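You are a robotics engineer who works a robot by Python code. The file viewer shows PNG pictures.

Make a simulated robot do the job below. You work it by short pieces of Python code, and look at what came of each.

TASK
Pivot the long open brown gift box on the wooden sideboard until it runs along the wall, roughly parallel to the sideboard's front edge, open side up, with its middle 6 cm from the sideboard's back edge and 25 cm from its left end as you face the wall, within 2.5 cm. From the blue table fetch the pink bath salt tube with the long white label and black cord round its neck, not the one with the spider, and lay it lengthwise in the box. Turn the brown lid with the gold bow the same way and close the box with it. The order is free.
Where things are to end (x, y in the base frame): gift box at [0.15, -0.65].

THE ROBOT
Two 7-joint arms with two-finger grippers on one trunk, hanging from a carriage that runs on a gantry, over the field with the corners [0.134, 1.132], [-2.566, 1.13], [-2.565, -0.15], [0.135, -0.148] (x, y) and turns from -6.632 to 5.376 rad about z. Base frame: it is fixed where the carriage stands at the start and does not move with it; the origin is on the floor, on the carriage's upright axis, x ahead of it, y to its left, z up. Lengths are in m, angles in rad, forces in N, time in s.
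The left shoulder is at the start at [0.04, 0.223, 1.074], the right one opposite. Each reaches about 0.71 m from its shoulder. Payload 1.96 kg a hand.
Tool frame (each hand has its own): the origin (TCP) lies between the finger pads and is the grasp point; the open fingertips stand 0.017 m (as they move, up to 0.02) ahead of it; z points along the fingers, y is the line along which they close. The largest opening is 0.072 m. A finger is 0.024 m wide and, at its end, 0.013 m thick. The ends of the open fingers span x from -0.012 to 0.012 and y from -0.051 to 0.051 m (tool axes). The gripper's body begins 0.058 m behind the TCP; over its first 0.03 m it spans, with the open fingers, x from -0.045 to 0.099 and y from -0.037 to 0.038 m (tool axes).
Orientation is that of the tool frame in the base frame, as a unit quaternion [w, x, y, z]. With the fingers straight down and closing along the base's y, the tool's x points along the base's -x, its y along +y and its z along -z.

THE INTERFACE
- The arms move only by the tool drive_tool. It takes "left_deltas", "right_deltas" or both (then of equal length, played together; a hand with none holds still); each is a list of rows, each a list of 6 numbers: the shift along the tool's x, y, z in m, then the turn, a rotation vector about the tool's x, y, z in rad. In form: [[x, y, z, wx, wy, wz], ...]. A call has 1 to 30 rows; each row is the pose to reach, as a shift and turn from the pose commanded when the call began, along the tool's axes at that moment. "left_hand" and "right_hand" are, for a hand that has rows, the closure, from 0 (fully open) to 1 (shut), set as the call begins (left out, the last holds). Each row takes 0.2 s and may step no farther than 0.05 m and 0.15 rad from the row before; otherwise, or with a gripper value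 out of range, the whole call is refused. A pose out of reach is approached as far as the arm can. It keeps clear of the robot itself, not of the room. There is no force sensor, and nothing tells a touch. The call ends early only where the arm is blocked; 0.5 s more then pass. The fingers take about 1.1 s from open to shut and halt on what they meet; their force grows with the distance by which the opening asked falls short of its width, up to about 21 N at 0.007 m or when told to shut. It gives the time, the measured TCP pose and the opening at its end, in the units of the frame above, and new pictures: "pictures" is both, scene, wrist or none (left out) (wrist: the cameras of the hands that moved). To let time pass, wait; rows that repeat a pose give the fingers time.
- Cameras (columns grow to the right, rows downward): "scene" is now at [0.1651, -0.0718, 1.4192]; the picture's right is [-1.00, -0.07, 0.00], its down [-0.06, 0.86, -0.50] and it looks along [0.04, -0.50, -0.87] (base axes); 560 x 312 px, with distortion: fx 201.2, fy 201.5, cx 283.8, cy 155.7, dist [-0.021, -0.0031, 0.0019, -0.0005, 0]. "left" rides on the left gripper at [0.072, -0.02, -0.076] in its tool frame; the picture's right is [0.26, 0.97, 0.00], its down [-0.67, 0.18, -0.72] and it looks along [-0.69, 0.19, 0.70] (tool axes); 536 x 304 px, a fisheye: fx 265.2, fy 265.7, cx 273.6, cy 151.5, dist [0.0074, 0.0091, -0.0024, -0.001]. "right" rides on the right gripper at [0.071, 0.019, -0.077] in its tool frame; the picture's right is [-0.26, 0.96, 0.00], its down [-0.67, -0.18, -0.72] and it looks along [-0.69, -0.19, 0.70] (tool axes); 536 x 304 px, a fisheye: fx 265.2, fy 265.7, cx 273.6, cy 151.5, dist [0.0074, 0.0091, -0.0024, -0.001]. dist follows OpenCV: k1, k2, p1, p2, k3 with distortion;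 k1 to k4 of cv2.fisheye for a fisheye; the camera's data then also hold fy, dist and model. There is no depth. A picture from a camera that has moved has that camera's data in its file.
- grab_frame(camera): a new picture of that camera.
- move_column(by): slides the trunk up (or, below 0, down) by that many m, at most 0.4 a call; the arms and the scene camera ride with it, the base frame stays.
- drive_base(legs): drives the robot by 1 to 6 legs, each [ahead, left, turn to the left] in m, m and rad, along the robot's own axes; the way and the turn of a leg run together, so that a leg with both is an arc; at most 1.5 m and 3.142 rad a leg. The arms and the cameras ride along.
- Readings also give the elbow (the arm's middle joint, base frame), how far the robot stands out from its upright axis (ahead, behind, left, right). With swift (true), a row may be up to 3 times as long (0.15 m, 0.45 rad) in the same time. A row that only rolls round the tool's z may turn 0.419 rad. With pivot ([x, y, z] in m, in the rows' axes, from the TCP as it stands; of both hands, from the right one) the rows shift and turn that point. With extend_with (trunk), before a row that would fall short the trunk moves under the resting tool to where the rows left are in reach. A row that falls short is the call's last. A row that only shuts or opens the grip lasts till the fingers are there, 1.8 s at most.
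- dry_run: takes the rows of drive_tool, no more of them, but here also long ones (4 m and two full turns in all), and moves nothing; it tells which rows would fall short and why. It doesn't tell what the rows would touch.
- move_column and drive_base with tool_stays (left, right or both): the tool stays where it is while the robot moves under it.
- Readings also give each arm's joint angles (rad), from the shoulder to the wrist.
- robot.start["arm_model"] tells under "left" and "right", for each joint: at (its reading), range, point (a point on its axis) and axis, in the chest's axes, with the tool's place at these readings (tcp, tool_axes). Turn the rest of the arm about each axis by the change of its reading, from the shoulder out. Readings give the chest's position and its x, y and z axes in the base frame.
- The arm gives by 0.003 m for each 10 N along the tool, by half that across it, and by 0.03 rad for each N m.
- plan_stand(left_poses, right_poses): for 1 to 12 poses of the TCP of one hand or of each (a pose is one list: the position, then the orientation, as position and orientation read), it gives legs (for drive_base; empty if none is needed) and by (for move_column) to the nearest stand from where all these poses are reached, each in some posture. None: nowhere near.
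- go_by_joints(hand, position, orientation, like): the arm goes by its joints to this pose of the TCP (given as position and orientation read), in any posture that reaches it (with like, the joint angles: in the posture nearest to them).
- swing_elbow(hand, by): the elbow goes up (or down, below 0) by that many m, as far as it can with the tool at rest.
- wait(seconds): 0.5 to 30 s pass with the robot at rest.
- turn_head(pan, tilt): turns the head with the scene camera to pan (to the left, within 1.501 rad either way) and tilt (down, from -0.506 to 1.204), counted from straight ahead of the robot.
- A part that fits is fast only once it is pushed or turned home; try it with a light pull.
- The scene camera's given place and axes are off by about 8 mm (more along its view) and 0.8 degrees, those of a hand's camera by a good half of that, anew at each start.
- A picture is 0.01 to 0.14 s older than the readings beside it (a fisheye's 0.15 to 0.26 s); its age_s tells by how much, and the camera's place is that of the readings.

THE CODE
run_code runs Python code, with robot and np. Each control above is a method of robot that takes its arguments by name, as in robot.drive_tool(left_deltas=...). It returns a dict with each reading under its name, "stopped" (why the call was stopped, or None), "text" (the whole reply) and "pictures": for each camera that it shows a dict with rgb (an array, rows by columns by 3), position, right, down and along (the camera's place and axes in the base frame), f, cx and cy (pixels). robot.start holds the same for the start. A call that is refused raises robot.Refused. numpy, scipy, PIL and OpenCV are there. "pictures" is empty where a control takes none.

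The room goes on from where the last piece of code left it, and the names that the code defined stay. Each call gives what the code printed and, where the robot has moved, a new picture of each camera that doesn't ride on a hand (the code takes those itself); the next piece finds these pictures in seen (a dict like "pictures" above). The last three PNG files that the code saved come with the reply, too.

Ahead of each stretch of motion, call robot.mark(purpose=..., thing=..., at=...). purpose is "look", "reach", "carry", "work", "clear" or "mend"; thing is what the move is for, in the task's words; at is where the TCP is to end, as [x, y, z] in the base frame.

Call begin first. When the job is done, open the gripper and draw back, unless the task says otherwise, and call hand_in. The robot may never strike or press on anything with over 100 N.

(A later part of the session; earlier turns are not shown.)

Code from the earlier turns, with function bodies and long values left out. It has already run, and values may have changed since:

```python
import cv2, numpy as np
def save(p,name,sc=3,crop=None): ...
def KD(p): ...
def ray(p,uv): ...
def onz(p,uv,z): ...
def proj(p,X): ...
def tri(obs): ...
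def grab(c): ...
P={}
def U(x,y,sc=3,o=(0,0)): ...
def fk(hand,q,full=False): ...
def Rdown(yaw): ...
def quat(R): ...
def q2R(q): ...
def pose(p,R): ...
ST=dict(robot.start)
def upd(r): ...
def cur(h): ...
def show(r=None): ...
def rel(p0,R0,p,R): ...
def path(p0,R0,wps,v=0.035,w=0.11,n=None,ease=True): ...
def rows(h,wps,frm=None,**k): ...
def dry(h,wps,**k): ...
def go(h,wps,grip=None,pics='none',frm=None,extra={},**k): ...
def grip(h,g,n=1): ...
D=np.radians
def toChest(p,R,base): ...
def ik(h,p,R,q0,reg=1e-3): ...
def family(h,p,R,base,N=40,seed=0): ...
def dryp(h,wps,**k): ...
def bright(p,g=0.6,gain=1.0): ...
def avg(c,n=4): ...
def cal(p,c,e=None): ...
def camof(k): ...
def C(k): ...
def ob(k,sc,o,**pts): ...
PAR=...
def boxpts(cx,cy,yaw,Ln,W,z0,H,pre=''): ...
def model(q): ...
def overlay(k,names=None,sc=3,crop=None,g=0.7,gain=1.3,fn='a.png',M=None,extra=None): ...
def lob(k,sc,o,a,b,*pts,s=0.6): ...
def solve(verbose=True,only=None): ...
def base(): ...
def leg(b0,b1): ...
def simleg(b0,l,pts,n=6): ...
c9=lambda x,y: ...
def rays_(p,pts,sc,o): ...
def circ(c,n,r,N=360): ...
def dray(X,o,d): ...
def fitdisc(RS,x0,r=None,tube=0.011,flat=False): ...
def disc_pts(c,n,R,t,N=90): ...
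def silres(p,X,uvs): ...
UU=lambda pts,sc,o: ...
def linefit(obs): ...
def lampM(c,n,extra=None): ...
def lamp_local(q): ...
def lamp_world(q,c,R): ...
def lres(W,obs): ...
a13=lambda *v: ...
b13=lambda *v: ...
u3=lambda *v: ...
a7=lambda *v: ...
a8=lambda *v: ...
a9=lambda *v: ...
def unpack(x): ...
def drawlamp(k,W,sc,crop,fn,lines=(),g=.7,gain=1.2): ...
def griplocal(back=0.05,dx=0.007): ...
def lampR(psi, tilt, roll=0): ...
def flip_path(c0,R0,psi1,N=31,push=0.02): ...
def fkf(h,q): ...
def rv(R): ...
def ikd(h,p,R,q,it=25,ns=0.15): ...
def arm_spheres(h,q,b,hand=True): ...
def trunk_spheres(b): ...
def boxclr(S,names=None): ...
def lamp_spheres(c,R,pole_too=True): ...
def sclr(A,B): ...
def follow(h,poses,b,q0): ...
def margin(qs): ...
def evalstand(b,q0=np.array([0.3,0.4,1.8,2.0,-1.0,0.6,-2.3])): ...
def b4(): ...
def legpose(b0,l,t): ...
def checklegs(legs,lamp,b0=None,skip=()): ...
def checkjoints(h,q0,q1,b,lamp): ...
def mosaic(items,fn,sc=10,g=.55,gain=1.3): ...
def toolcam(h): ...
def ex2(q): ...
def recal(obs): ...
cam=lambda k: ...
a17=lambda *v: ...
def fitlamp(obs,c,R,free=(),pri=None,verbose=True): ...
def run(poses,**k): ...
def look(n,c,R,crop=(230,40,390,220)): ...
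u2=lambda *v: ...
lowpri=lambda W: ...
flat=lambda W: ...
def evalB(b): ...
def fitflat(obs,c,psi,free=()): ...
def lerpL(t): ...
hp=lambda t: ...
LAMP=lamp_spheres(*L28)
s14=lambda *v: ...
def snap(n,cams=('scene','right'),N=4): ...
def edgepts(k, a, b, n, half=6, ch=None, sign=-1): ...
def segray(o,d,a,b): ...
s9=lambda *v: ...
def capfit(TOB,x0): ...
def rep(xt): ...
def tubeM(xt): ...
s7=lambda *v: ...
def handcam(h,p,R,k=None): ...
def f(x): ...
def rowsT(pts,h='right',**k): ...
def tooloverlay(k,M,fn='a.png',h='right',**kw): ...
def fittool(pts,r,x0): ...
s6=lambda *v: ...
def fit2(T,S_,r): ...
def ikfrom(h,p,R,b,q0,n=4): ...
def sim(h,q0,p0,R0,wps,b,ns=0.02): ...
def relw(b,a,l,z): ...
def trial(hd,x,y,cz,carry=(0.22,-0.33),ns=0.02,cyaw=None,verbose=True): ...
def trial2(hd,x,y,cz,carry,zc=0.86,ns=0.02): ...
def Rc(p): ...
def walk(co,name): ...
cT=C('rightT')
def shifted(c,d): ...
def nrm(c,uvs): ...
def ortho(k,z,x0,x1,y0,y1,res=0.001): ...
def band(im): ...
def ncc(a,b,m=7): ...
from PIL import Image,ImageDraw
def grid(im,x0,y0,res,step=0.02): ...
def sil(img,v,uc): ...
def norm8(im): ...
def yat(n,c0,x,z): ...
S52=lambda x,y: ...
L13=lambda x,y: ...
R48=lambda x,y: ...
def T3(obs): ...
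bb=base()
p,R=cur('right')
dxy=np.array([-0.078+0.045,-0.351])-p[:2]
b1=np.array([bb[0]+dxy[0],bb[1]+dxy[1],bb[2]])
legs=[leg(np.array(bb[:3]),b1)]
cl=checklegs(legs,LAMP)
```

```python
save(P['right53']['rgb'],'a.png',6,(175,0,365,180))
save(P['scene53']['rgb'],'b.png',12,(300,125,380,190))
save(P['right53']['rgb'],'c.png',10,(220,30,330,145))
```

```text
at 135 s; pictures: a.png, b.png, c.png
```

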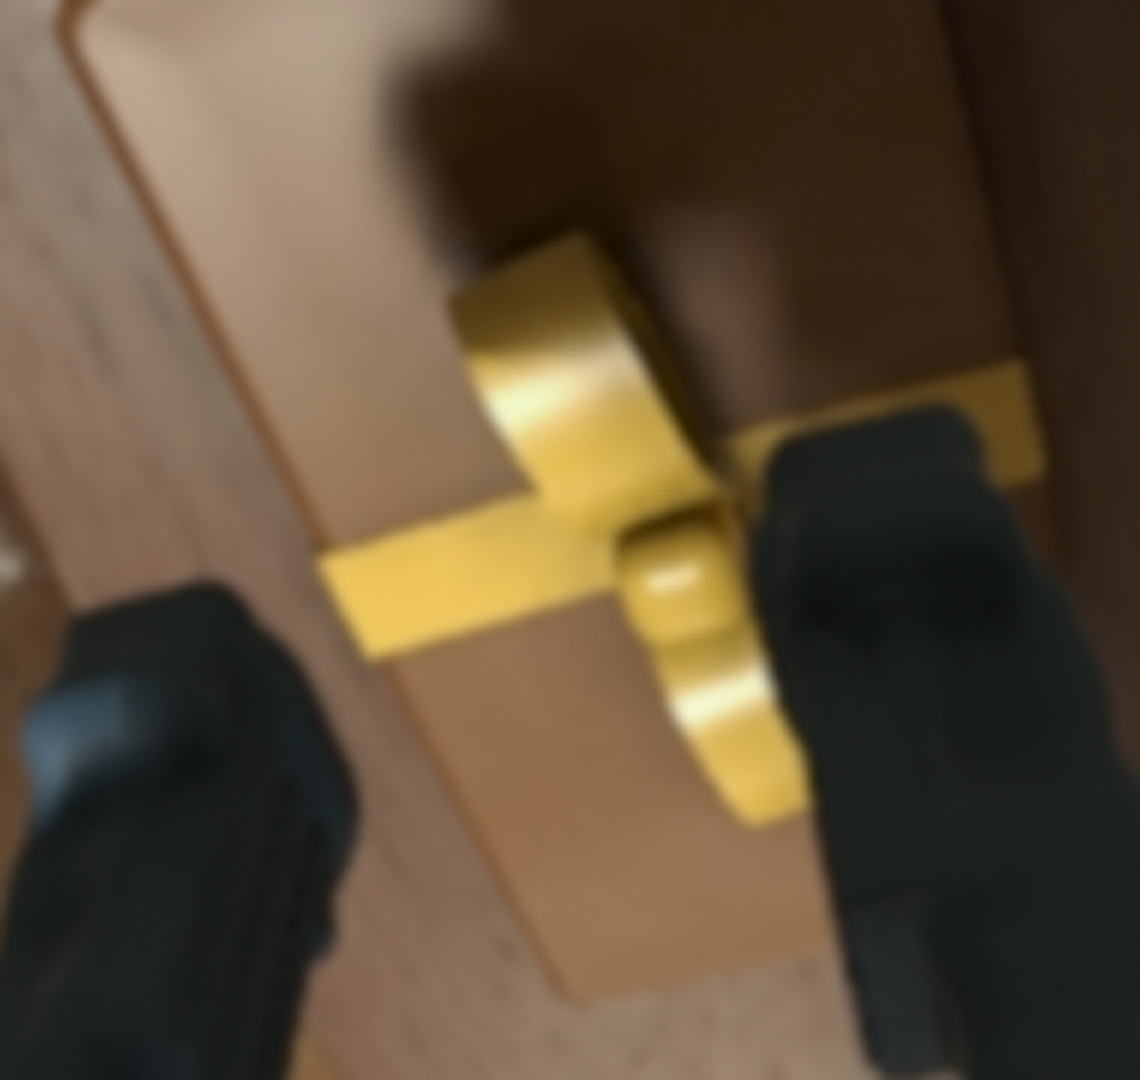

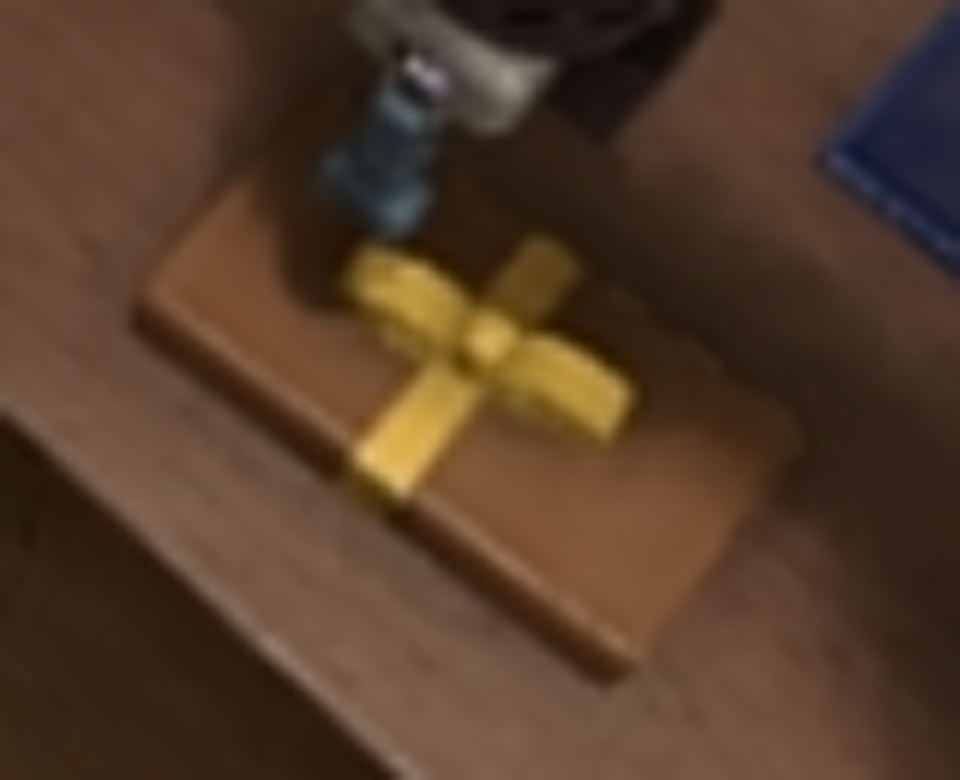

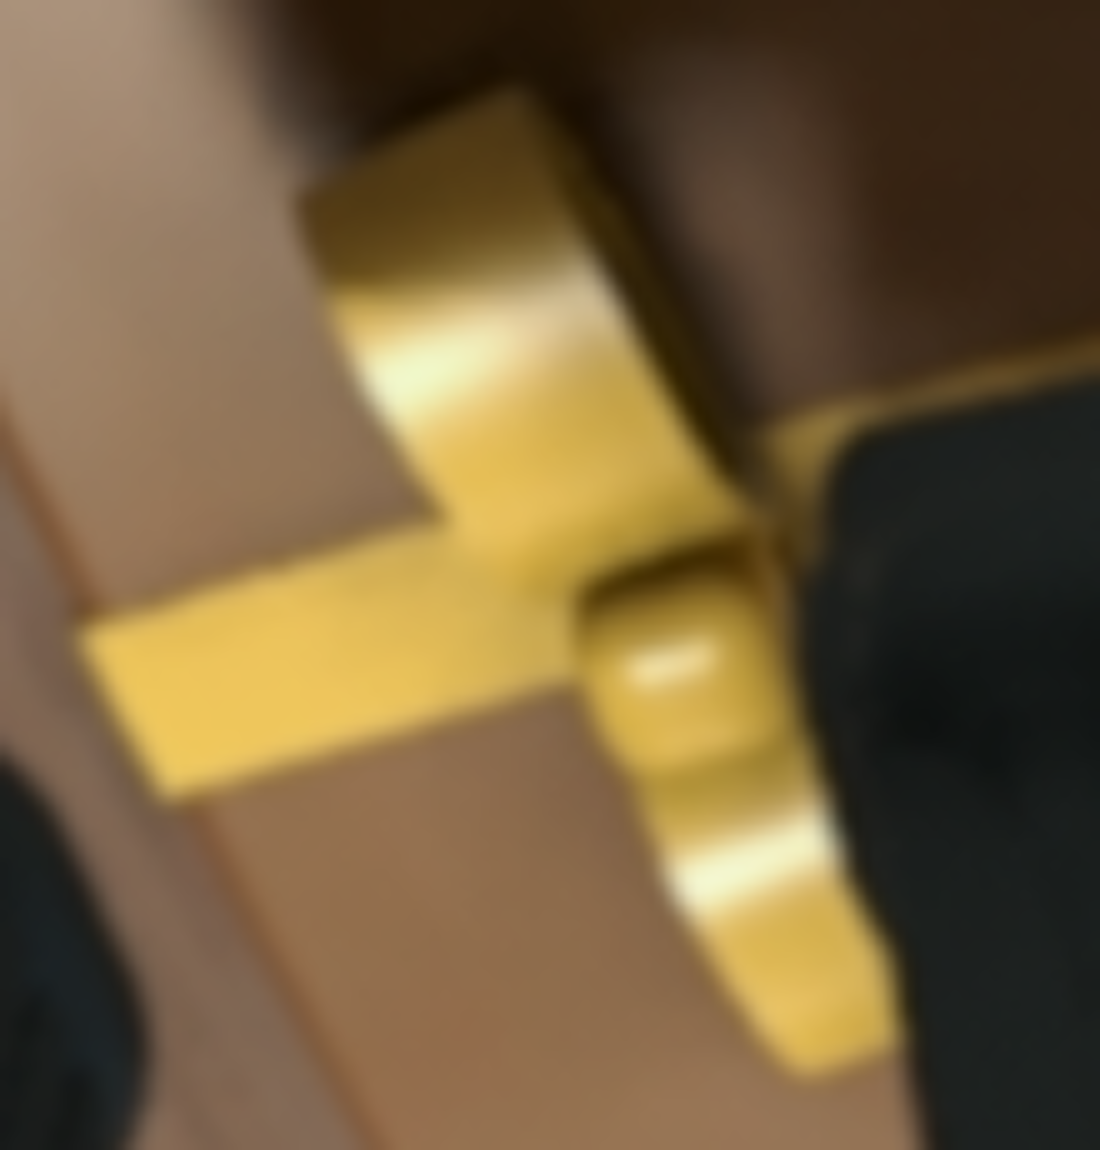

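```python
R53=lambda x,y:('right53',U(x,y,6,(175,0)))
S53=lambda x,y:('scene53',U(x,y,12,(300,125)))
print('rib front +x',T3([R53(318,557),L13(357,173),S53(353,462)]),'rib front -x',T3([R53(368,663),L13(316,232),S53(400,497)]))
print('rib back +x',T3([R53(1023,357),L13(635,342),S53(545,235)]),'rib back -x',T3([R53(1047,477),L13(598,391),R48(790,567)]))
print('top -x,front',T3([R53(572,1003),L13(155,490),S53(632,662)]))
print('top +x,front',T3([R53(58,28),R48(112,328),S53(140,292)]))
print('knot',T3([R53(680,578),L13(510,320),S53(490,340)]))
print('bow +x front',T3([R53(450,300),L13(563,137)]),'bow +x back',T3([R53(582,230),L13(620,165)]))
print('bow -x front',T3([R53(755,828),L13(405,452),S53(607,440)]))
c=C('right53')
for z in [0.873,0.876,0.879]:
    f_=[np.ravel(onz(c,R53(*a)[1],z))[:2] for a in [(62,45),(195,315),(305,535),(392,680),(555,985)]]
    b_=[np.ravel(onz(c,R53(*a)[1],z))[:2] for a in [(945,10),(985,190),(1020,340)]]
    rb=[np.ravel(onz(c,R53(*a)[1],z))[:2] for a in [(318,557),(368,663),(1023,357),(1047,477)]]
    e_=[np.ravel(onz(c,R53(*a)[1],z))[:2] for a in [(590,1005),(825,950),(85,0)]]
    print(z,np.round(f_,4).tolist(),np.round(b_,4).tolist(),np.round(rb,4).tolist(),np.mean(rb,0).round(4),np.round(e_,4).tolist())
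ims=[grid(ortho(k,z,-0.18,0.03,-0.42,-0.28,0.00035)*1.2,-0.18,-0.42,0.00035,0.01) for k,z in (('right53',0.876),('right53',0.890),('left13',0.876),('left13',0.890))]
Image.fromarray(np.concatenate([np.concatenate(ims[:2],1),np.concatenate(ims[2:],1)],0)).save('b.png')
```

```text
rib front +x (array([-0.0743, -0.3011,  0.8747]), array([0.5, 1.5, 0.5])) rib front -x (array([-0.0922, -0.3019,  0.876 ]), array([1.4, 1.2, 0.4]))
rib back +x (array([-0.067 , -0.4019,  0.8735]), array([0.5, 1. , 0.4])) rib back -x (array([-0.0832, -0.4015,  0.8781]), array([1. , 1.1, 0.7]))
top -x,front (array([-0.1744, -0.3115,  0.8746]), array([0.7, 0.5, 0.3]))
top +x,front (array([ 0.0079, -0.2958,  0.8728]), array([1.2, 0.5, 0.4]))
knot (array([-0.0797, -0.3516,  0.8916]), array([0.3, 0.5, 0.2]))
bow +x front (array([-0.0362, -0.3333,  0.8876]), array([1. , 0.6])) bow +x back (array([-0.032 , -0.3506,  0.8874]), array([0.4, 0.3]))
bow -x front (array([-0.1247, -0.3528,  0.8914]), array([0.8, 1.1, 0.3]))
0.873 [[0.0047, -0.2955], [-0.0353, -0.2979], [-0.0717, -0.3001], [-0.0995, -0.3038], [-0.1717, -0.3097]] [[-0.0188, -0.3979], [-0.0428, -0.3994], [-0.0647, -0.4015]] [[-0.0758, -0.3006], [-0.0956, -0.3013], [-0.0673, -0.4016], [-0.0866, -0.4032]] [-0.0813 -0.3517] [[-0.1785, -0.3144], [-0.1743, -0.3582], [0.009, -0.3004]]
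0.876 [[0.0051, -0.2966], [-0.0342, -0.299], [-0.0701, -0.3012], [-0.0974, -0.3048], [-0.1684, -0.3106]] [[-0.0179, -0.3974], [-0.0416, -0.3989], [-0.0632, -0.401]] [[-0.074, -0.3017], [-0.0935, -0.3024], [-0.0657, -0.4011], [-0.0847, -0.4027]] [-0.0795 -0.352 ] [[-0.1751, -0.3153], [-0.171, -0.3584], [0.0094, -0.3014]]
0.879 [[0.0056, -0.2978], [-0.0331, -0.3002], [-0.0684, -0.3023], [-0.0953, -0.3059], [-0.1652, -0.3116]] [[-0.0171, -0.397], [-0.0404, -0.3985], [-0.0616, -0.4005]] [[-0.0723, -0.3028], [-0.0915, -0.3035], [-0.0642, -0.4006], [-0.0828, -0.4022]] [-0.0777 -0.3523] [[-0.1718, -0.3162], [-0.1677, -0.3586], [0.0098, -0.3025]]
at 135 s; pictures: b.png
```

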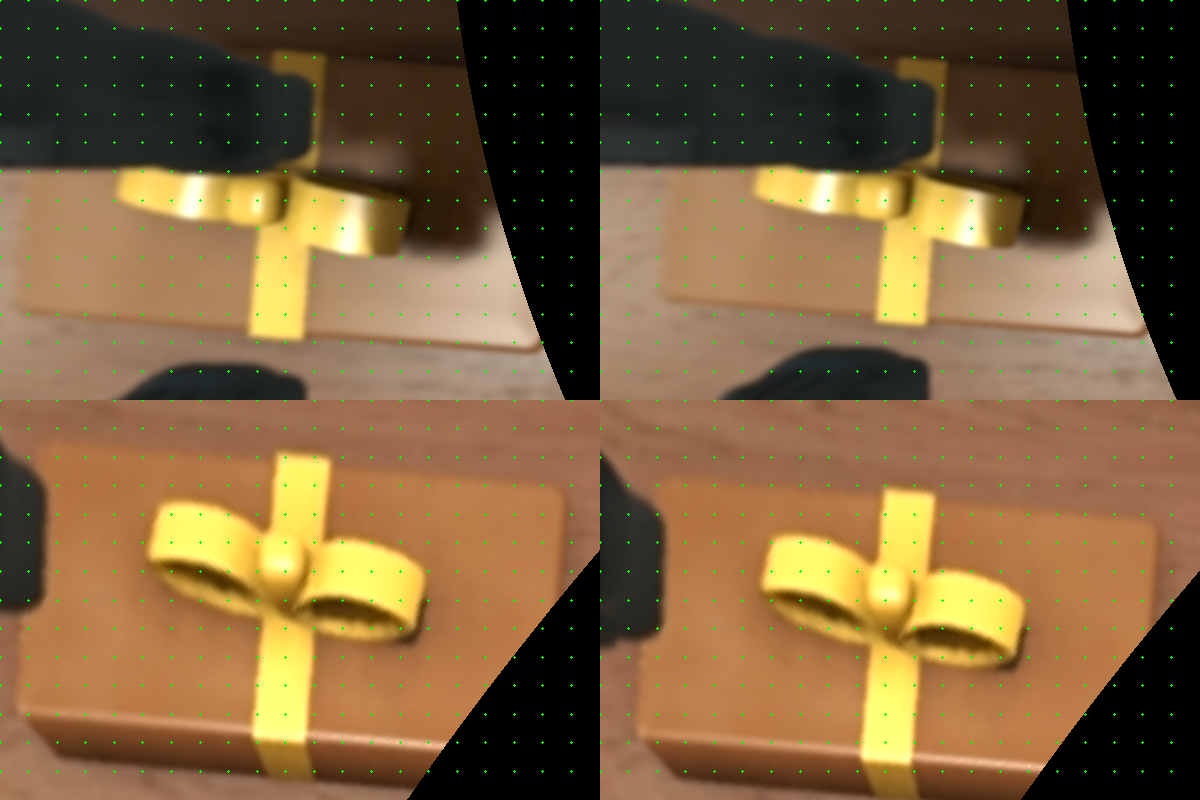

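```python
p,R=cur('right')
g=np.array([-0.0798,-0.3518,0.899]); Rg=Rdown(D(8))
wps=[(g+[0.004,0,0.04],Rg),(g,Rg)]
print(dry('right',wps))
robot.mark(purpose='reach',thing='brown lid with the gold bow',at=[float(v) for v in g])
go('right',wps,grip=0.47,v=0.025); show()
snap(54,['right','scene'],N=6)
save(P['right54']['rgb'],'a.png',2)
save(P['scene54']['rgb'],'b.png',12,(300,125,380,190))
```

```text
every row is in reach
None
t 136.8 stopped None base [-0.3069, 0.1084, -0.429] chest [-0.3085, 0.1054, 1.2353]
left [0.1378 0.3566 1.102 ] yaw 75.9 z [ 0.0028 -0.0003 -1.    ] w 0.072 q [2.95, 1.086, 0.243, 1.936, 1.412, -0.449, -2.452] elb [-0.0364, 0.4792, 1.3579]
right [-0.0795 -0.351   0.9003] yaw 7.8 z [-0.006  -0.0004 -1.    ] w 0.0376 q [1.798, 0.759, 0.742, 1.548, 0.909, -0.178, 1.785] elb [-0.2491, -0.3474, 1.2596]
at 137 s; pictures: scene, a.png, b.png
```

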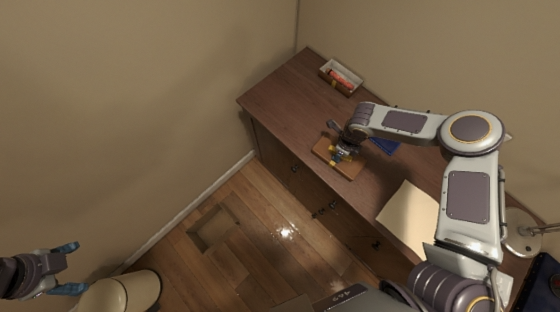

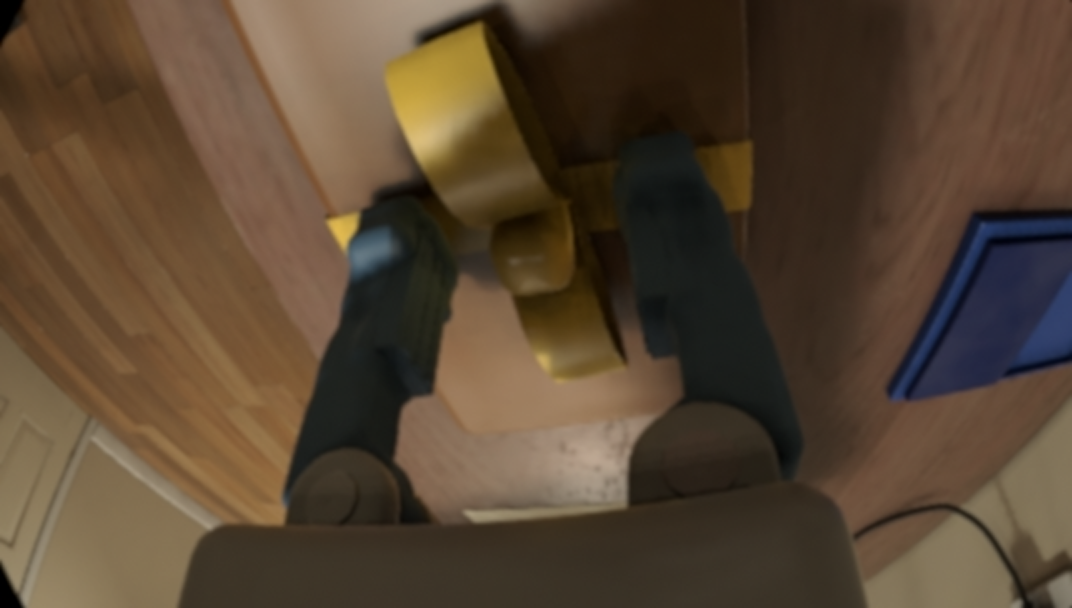

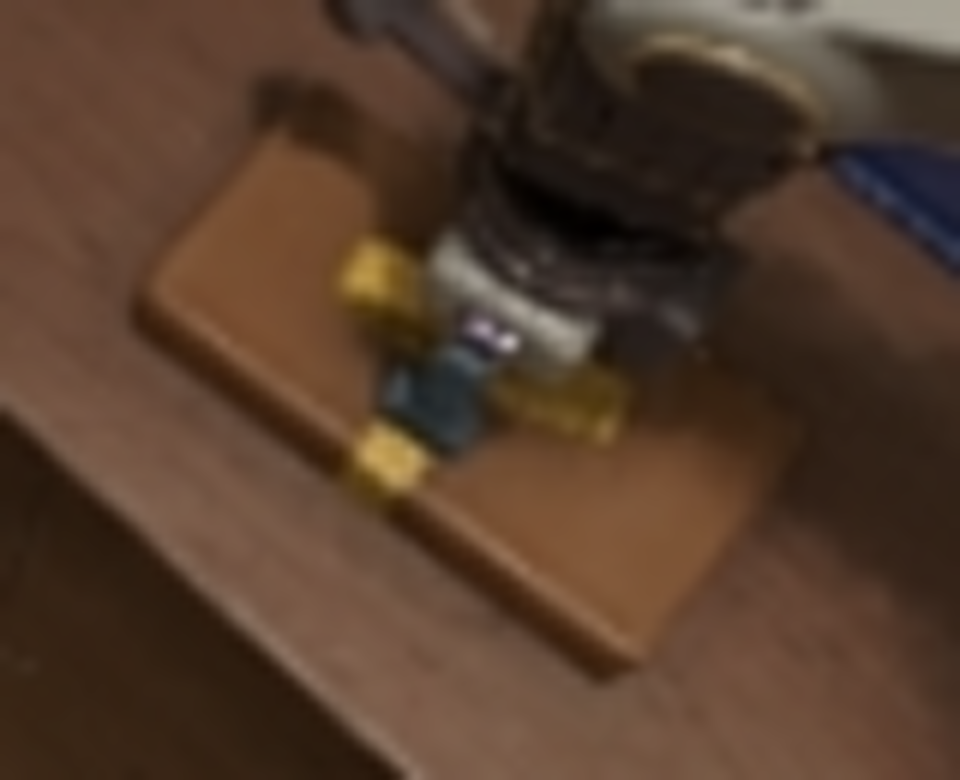

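```python
R54=lambda x,y:('right54',U(x,y,2))
p,R=cur('right')
for nm2,o1,o2 in [('rib front +x',R53(318,557),R54(327,218)),('rib back +x',R53(1023,357),R54(753,141)),('rib back -x',R53(1047,477),R54(751,208)),('corner',R53(572,1003),R54(468,431)),('bow+f',R53(450,300),R54(386,68)),('bow+b',R53(582,230),R54(483,21)),('bow-f',R53(755,828),R54(556,381)),('knot',R53(680,578),R54(532,256))]:
    X_,e=T3([o1,o2]); print(nm2,X_,e,((X_-p)@R).round(4))
for z in [0.022,0.024,0.026]:
    a=[np.ravel(onz(cT,U(*a,2),z)) for a in [(327,218),(753,141),(751,208)]]
    print(z,np.round(a,4).tolist(),np.linalg.norm(a[0]-a[1]).round(4))
save(bright(P['right54']['rgb']),'a.png',5,(150,0,390,225))
```

```text
rib front +x [-0.0785 -0.2984  0.867 ] [0.7 1.1] [ 0.0083 -0.052   0.0333]
rib back +x [-0.0643 -0.4009  0.8776] [0.7 1.3] [0.0084 0.0515 0.0226]
rib back -x [-0.0853 -0.4035  0.8735] [1.1 2. ] [-0.0127  0.0512  0.0269]
corner [-0.1858 -0.3094  0.8654] [0.3 0.5] [-0.0995 -0.0556  0.0355]
bow+f [-0.0367 -0.3336  0.8868] [0.8 1.6] [ 0.0448 -0.0114  0.0132]
bow+b [-0.0307 -0.3518  0.8907] [1.2 2.7] [0.0483 0.0074 0.0093]
bow-f [-0.1352 -0.3515  0.8808] [0.6 0.9] [-0.0551 -0.0071  0.0198]
knot [-0.0888 -0.3505  0.8784] [0.5 0.9] [-0.009  -0.0017  0.022 ]
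0.022 [[0.0142, -0.0452, 0.022], [0.0084, 0.0504, 0.022], [-0.009, 0.0493, 0.022]] 0.0958
0.024 [[0.0131, -0.0466, 0.024], [0.0072, 0.051, 0.024], [-0.0106, 0.0499, 0.024]] 0.0978
0.026 [[0.012, -0.048, 0.026], [0.0059, 0.0516, 0.026], [-0.0122, 0.0505, 0.026]] 0.0998
at 137 s; pictures: a.png
```

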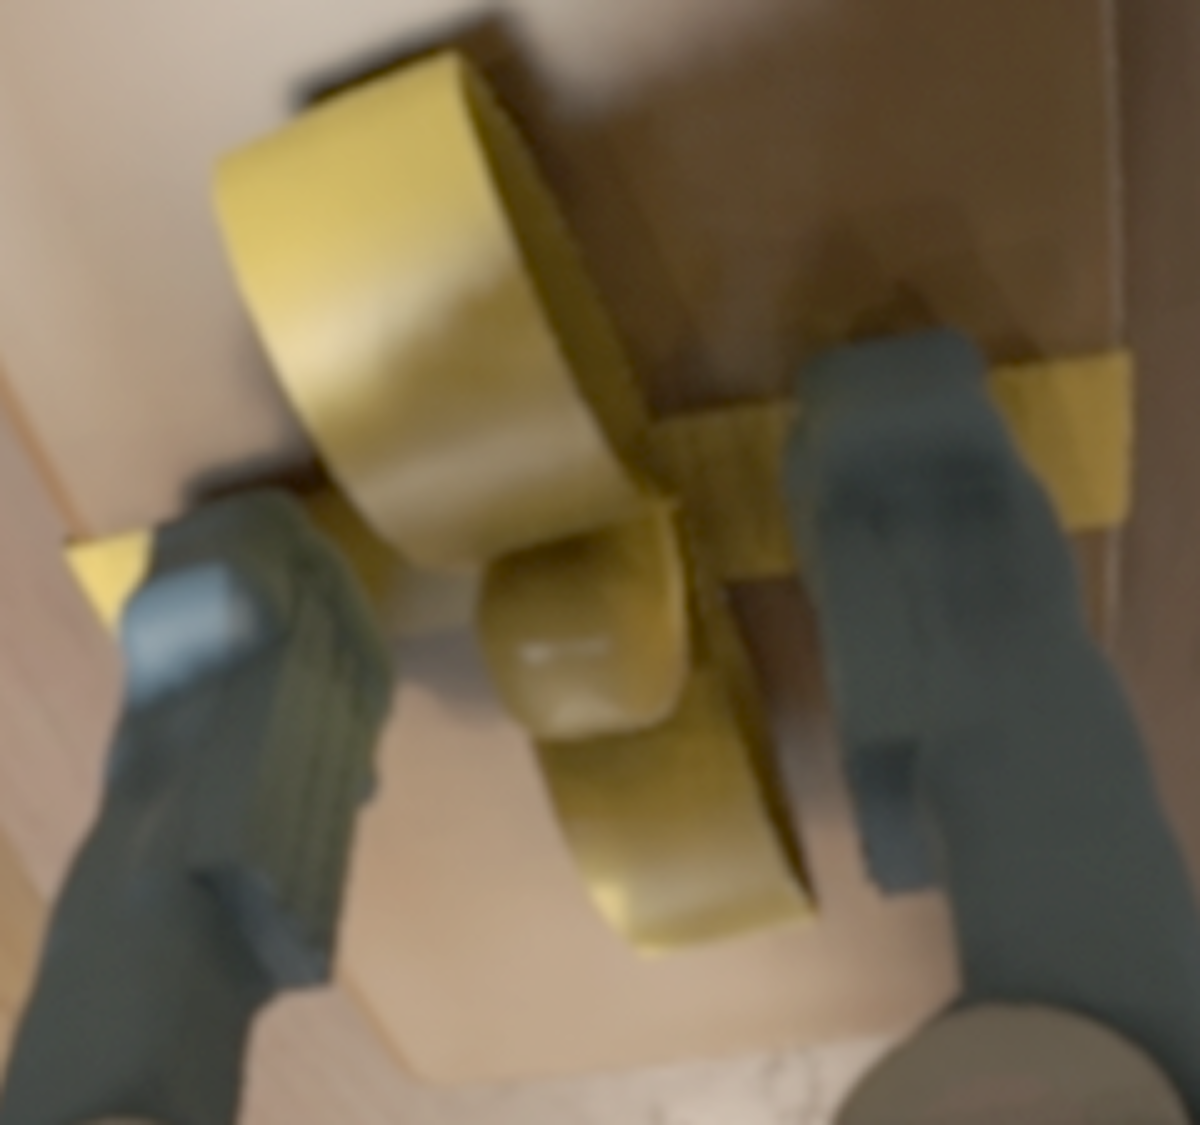

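```python
r=rowsT([(0,0.0012,0.0026)])
grip('right',1.0); show()
snap(55,['right'],N=6)
save(bright(P['right55']['rgb']),'a.png',2)
```

```text
t 138.5 stopped None base [-0.3069, 0.1084, -0.429] chest [-0.3085, 0.1053, 1.2353]
left [0.1379 0.3564 1.102 ] yaw 75.9 z [ 0.0025 -0.0032 -1.    ] w 0.072 q [2.95, 1.086, 0.243, 1.936, 1.412, -0.449, -2.452] elb [-0.0364, 0.4792, 1.3579]
right [-0.0794 -0.3538  0.8975] yaw 7.8 z [ 0.  0. -1.] w 0.0167 q [1.794, 0.763, 0.74, 1.546, 0.901, -0.175, 1.782] elb [-0.2502, -0.3479, 1.2623]
at 139 s; pictures: scene, a.png
```

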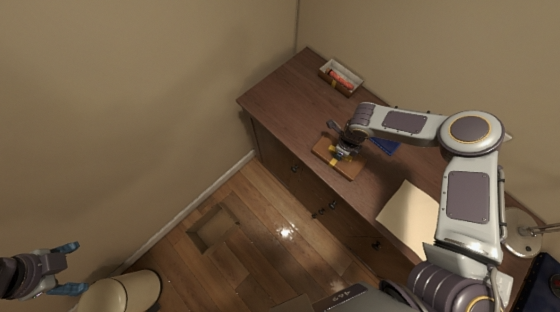

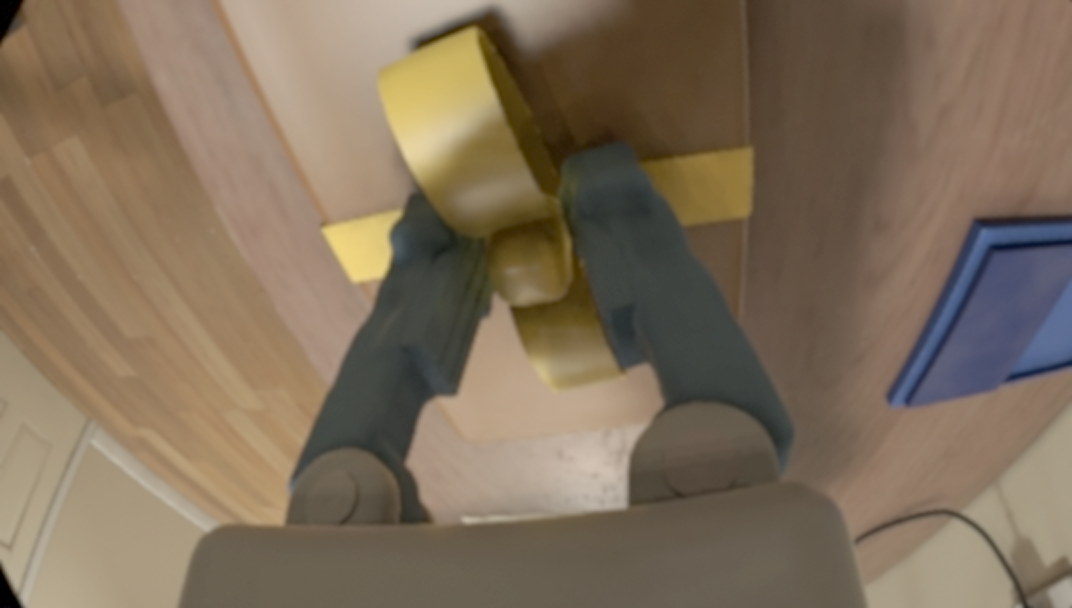

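```python
p,R=cur('right')
pe=np.array([p[0],p[1]+0.045,0.962])
robot.mark(purpose='carry',thing='brown lid with the gold bow',at=[0.15,-0.646,0.915])
r=rowsT([(0,0,-0.002),(0,0,-0.009),(0,-0.001,-0.02)]); show()
snap(56,['right'],N=6)
def goldc(k):
    im=np.asarray(P[k]['rgb'],float); m=(im[...,0]+im[...,1])/2-im[...,2]*1.6
    out=[]
    for (u0,v0,u1,v1) in [(155,100,195,146),(335,68,382,114),(186,8,250,60),(255,165,315,198)]:
        w=np.clip(m[v0:v1,u0:u1]-0.5*m[v0:v1,u0:u1].max(),0,None)>0; vv,uu=np.nonzero(w); out.append([uu.mean()+u0,vv.mean()+v0])
    return np.array(out)
dd=goldc('right56')-goldc('right55'); print(dd.round(1))
save(bright(P['right56']['rgb']),'a.png',2)
if ST['right_width']>0.014 and np.abs(dd).max()<3.5:
    go('right',[(pe,Rdown(D(3.5)))],v=0.025); show()
    snap(57,['right','scene'],N=6)
    save(bright(P['right57']['rgb']),'b.png',2)
    save(P['scene57']['rgb'],'c.png',12,(300,120,380,190))
```

```text
t 139.6 stopped None base [-0.3069, 0.1084, -0.429] chest [-0.3085, 0.1054, 1.2353]
left [0.1379 0.3566 1.1021] yaw 75.9 z [ 0.0025 -0.0032 -1.    ] w 0.072 q [2.951, 1.086, 0.243, 1.934, 1.414, -0.449, -2.454] elb [-0.0364, 0.4792, 1.3579]
right [-0.0804 -0.3517  0.9175] yaw 7.8 z [ 0.  0. -1.] w 0.0167 q [1.854, 0.784, 0.742, 1.592, 0.942, -0.185, 1.791] elb [-0.2571, -0.3526, 1.2712]
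[[ 0.3  0.7]
 [ 0.  -0.9]
 [-1.5  0.4]
 [ 0.8  0.3]]
t 140.9 stopped None base [-0.3069, 0.1084, -0.429] chest [-0.3085, 0.1054, 1.2353]
left [0.1378 0.3566 1.102 ] yaw 75.9 z [ 0.0012 -0.0016 -1.    ] w 0.072 q [2.95, 1.086, 0.243, 1.934, 1.412, -0.449, -2.452] elb [-0.0364, 0.4792, 1.3579]
right [-0.0786 -0.31    0.9614] yaw 3.8 z [-0.004  -0.0001 -1.    ] w 0.0167 q [1.976, 0.787, 0.815, 1.798, 1.063, -0.176, 2.023] elb [-0.2624, -0.3489, 1.2964]
at 141 s; pictures: scene, a.png, b.png, c.png
```

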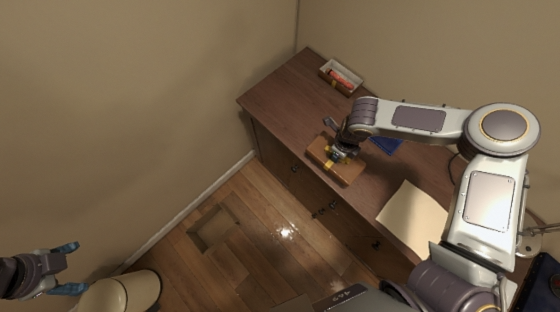

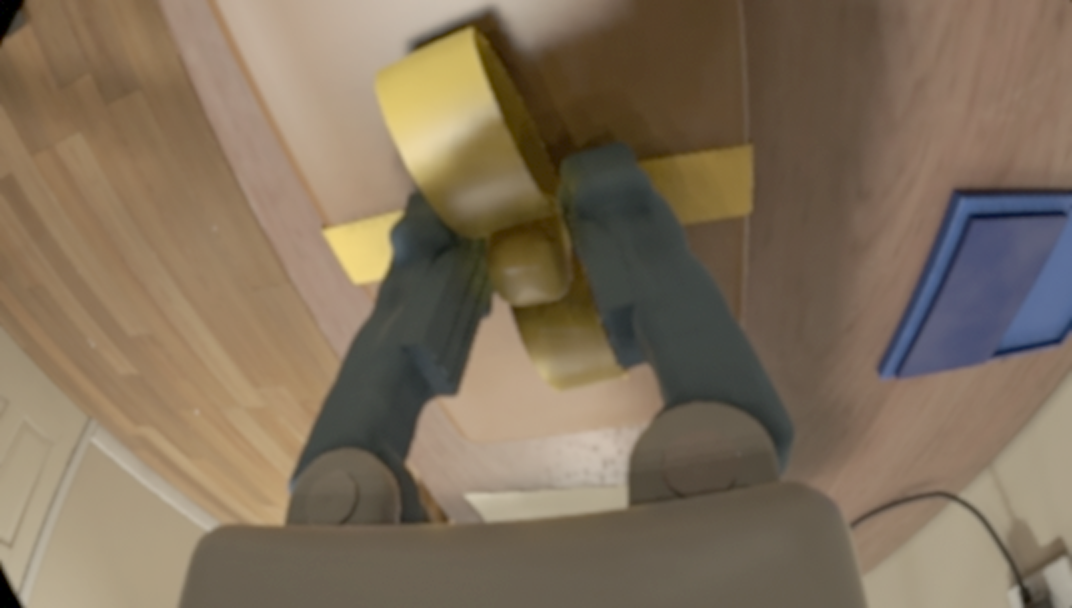

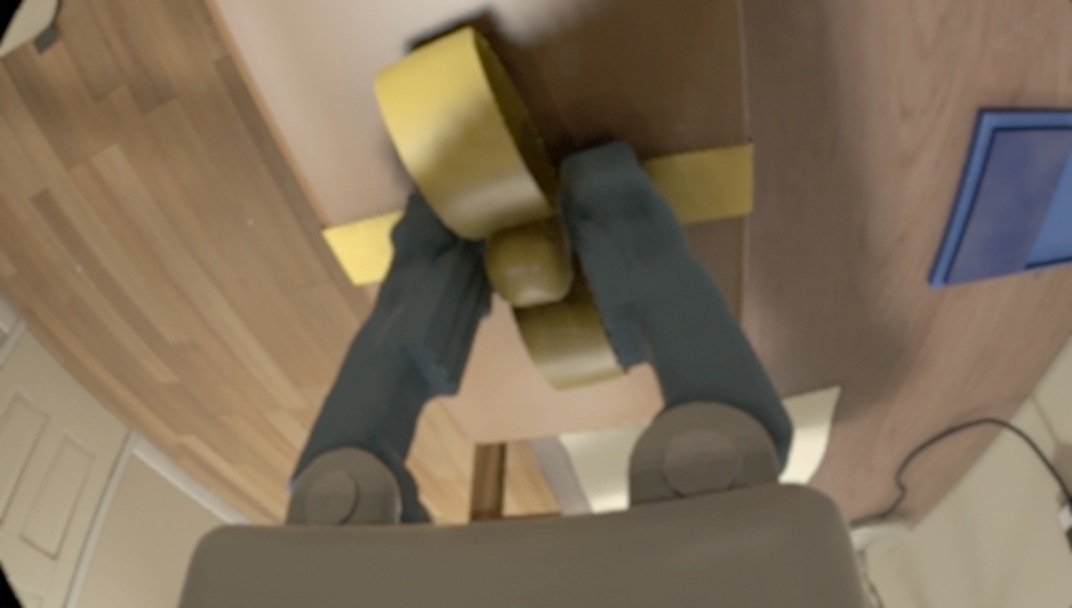

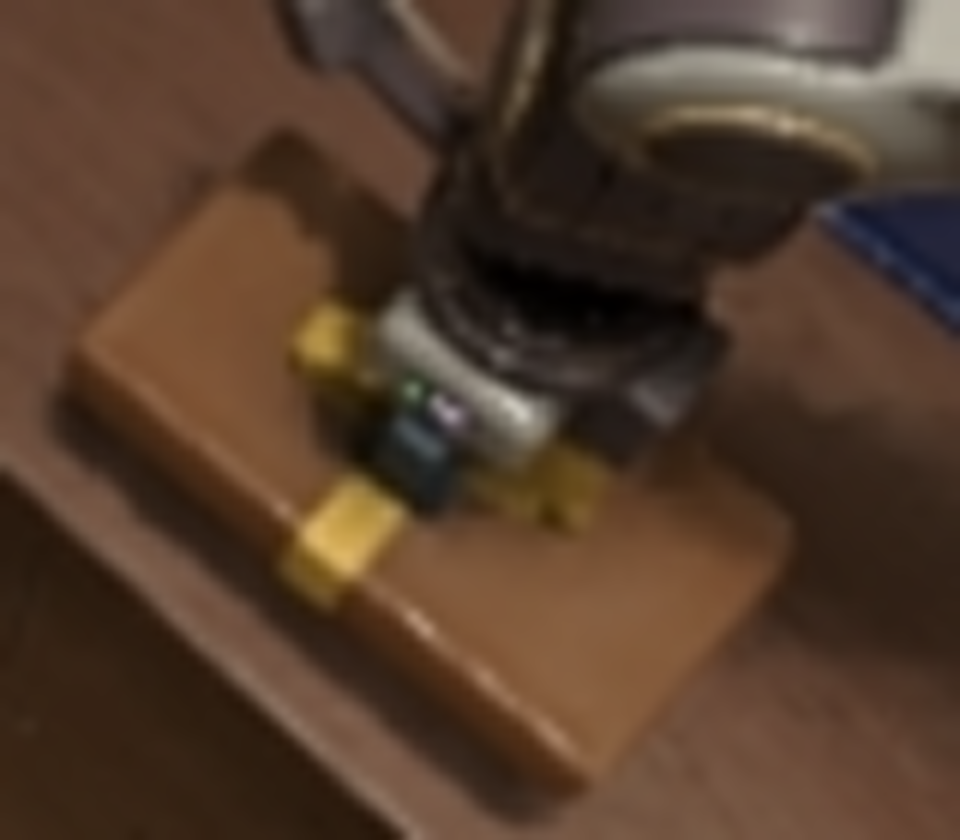

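```python
bb=base(); p,R=cur('right')
dxy=np.array([0.148,-0.528])-p[:2]
b1=np.array([bb[0]+dxy[0],bb[1]+dxy[1],bb[2]])
legs=[leg(np.array(bb[:3]),b1)]
print(b1,legs); cl=checklegs(legs,LAMP)
if cl>0.05:
    robot.mark(purpose='carry',thing='brown lid with the gold bow',at=[0.15,-0.646,0.915])
    r=robot.drive_base(legs=[[float(v) for v in l] for l in legs]); upd(r); show()
    snap(58,['right','scene'],N=12)
    save(bright(P['right58']['rgb']),'a.png',2)
    save(bright(P['scene58']['rgb']),'b.png',8,(300,90,430,200))
```

```text
[-0.0819 -0.1126 -0.4278] [[0.29662263848818415, -0.1043387288417298, 0.0]]
end [-0.0819 -0.1126 -0.4278  1.2353] {('left', 'wall2'): 0.074, ('right', 'wall'): 0.095, ('right', 'sideboard'): 0.1, ('right', 'wall2'): 0.237, ('right', 'lamp'): 0.25}
t 143.2 stopped None base [-0.0829, -0.1116, -0.428] chest [-0.0806, -0.1126, 1.2348]
left [0.3653 0.1378 1.1017] yaw 75.9 z [ 0.0028 -0.0003 -1.    ] w 0.072 q [2.95, 1.086, 0.243, 1.936, 1.412, -0.449, -2.452] elb [0.1864, 0.2601, 1.3568]
right [ 0.148  -0.5266  0.9611] yaw 3.8 z [-0.004  -0.0001 -1.    ] w 0.0167 q [1.976, 0.787, 0.815, 1.798, 1.063, -0.178, 2.025] elb [-0.0351, -0.5645, 1.2946]
at 143 s; pictures: scene, a.png, b.png
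```

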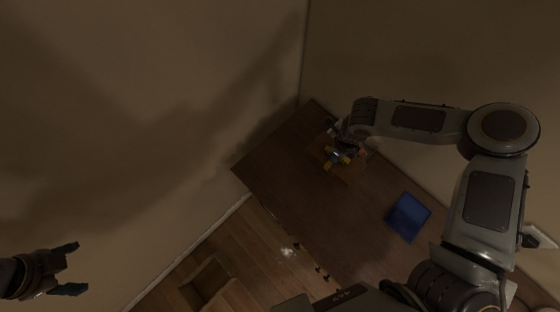

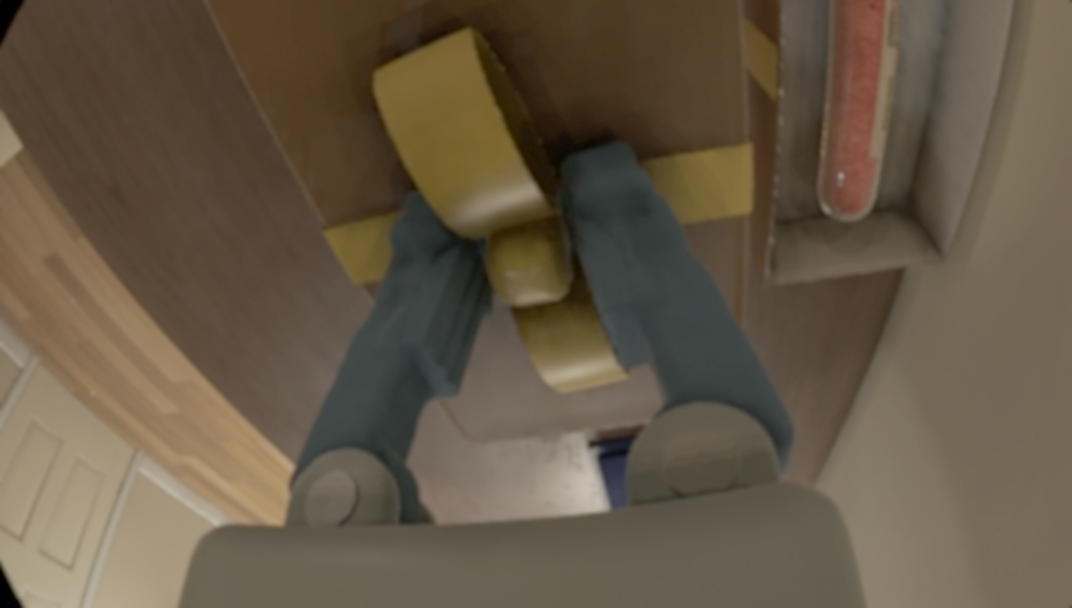

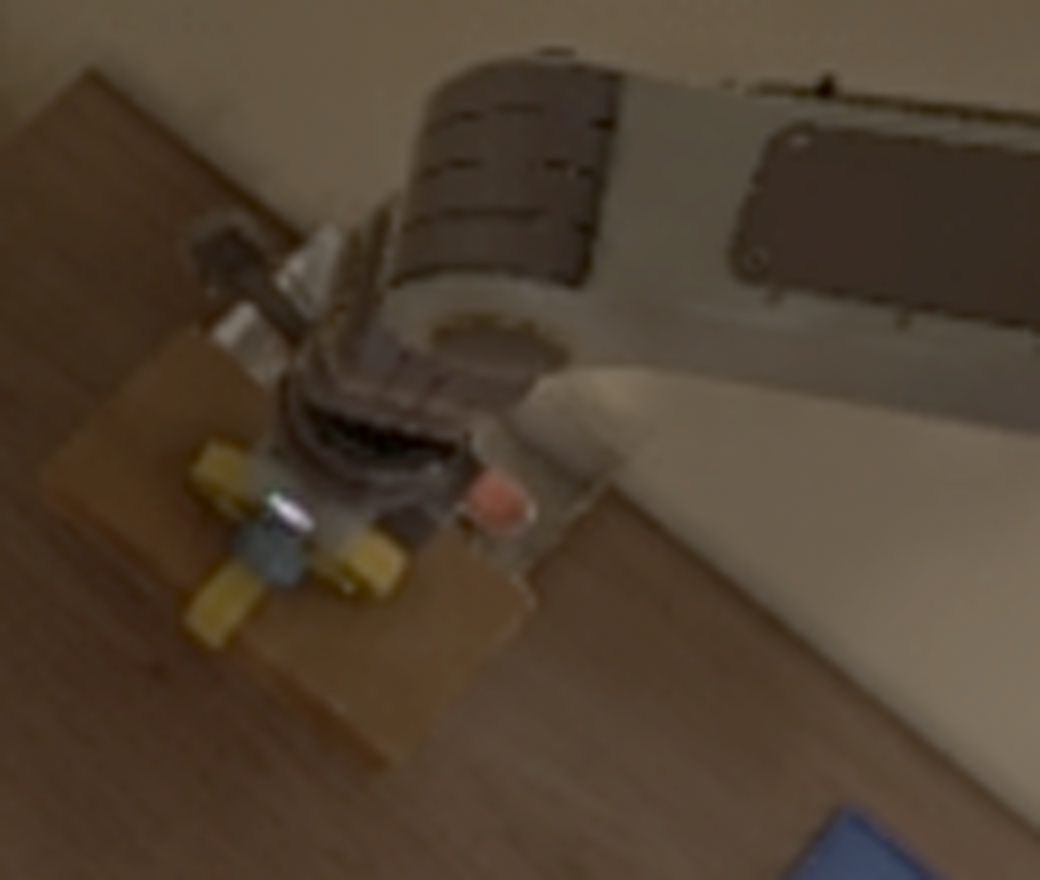

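```python
snap(59,['right'],N=24)
print(P['right59']['rgb'].dtype)
save(bright(P['right59']['rgb']),'a.png',7,(360,0,520,155))
save(bright(P['right59']['rgb']),'b.png',5,(95,0,335,230))
save(bright(P['right52']['rgb']),'c.png',7,(295,0,455,165))
```

```text
uint8
at 143 s; pictures: a.png, b.png, c.png
```

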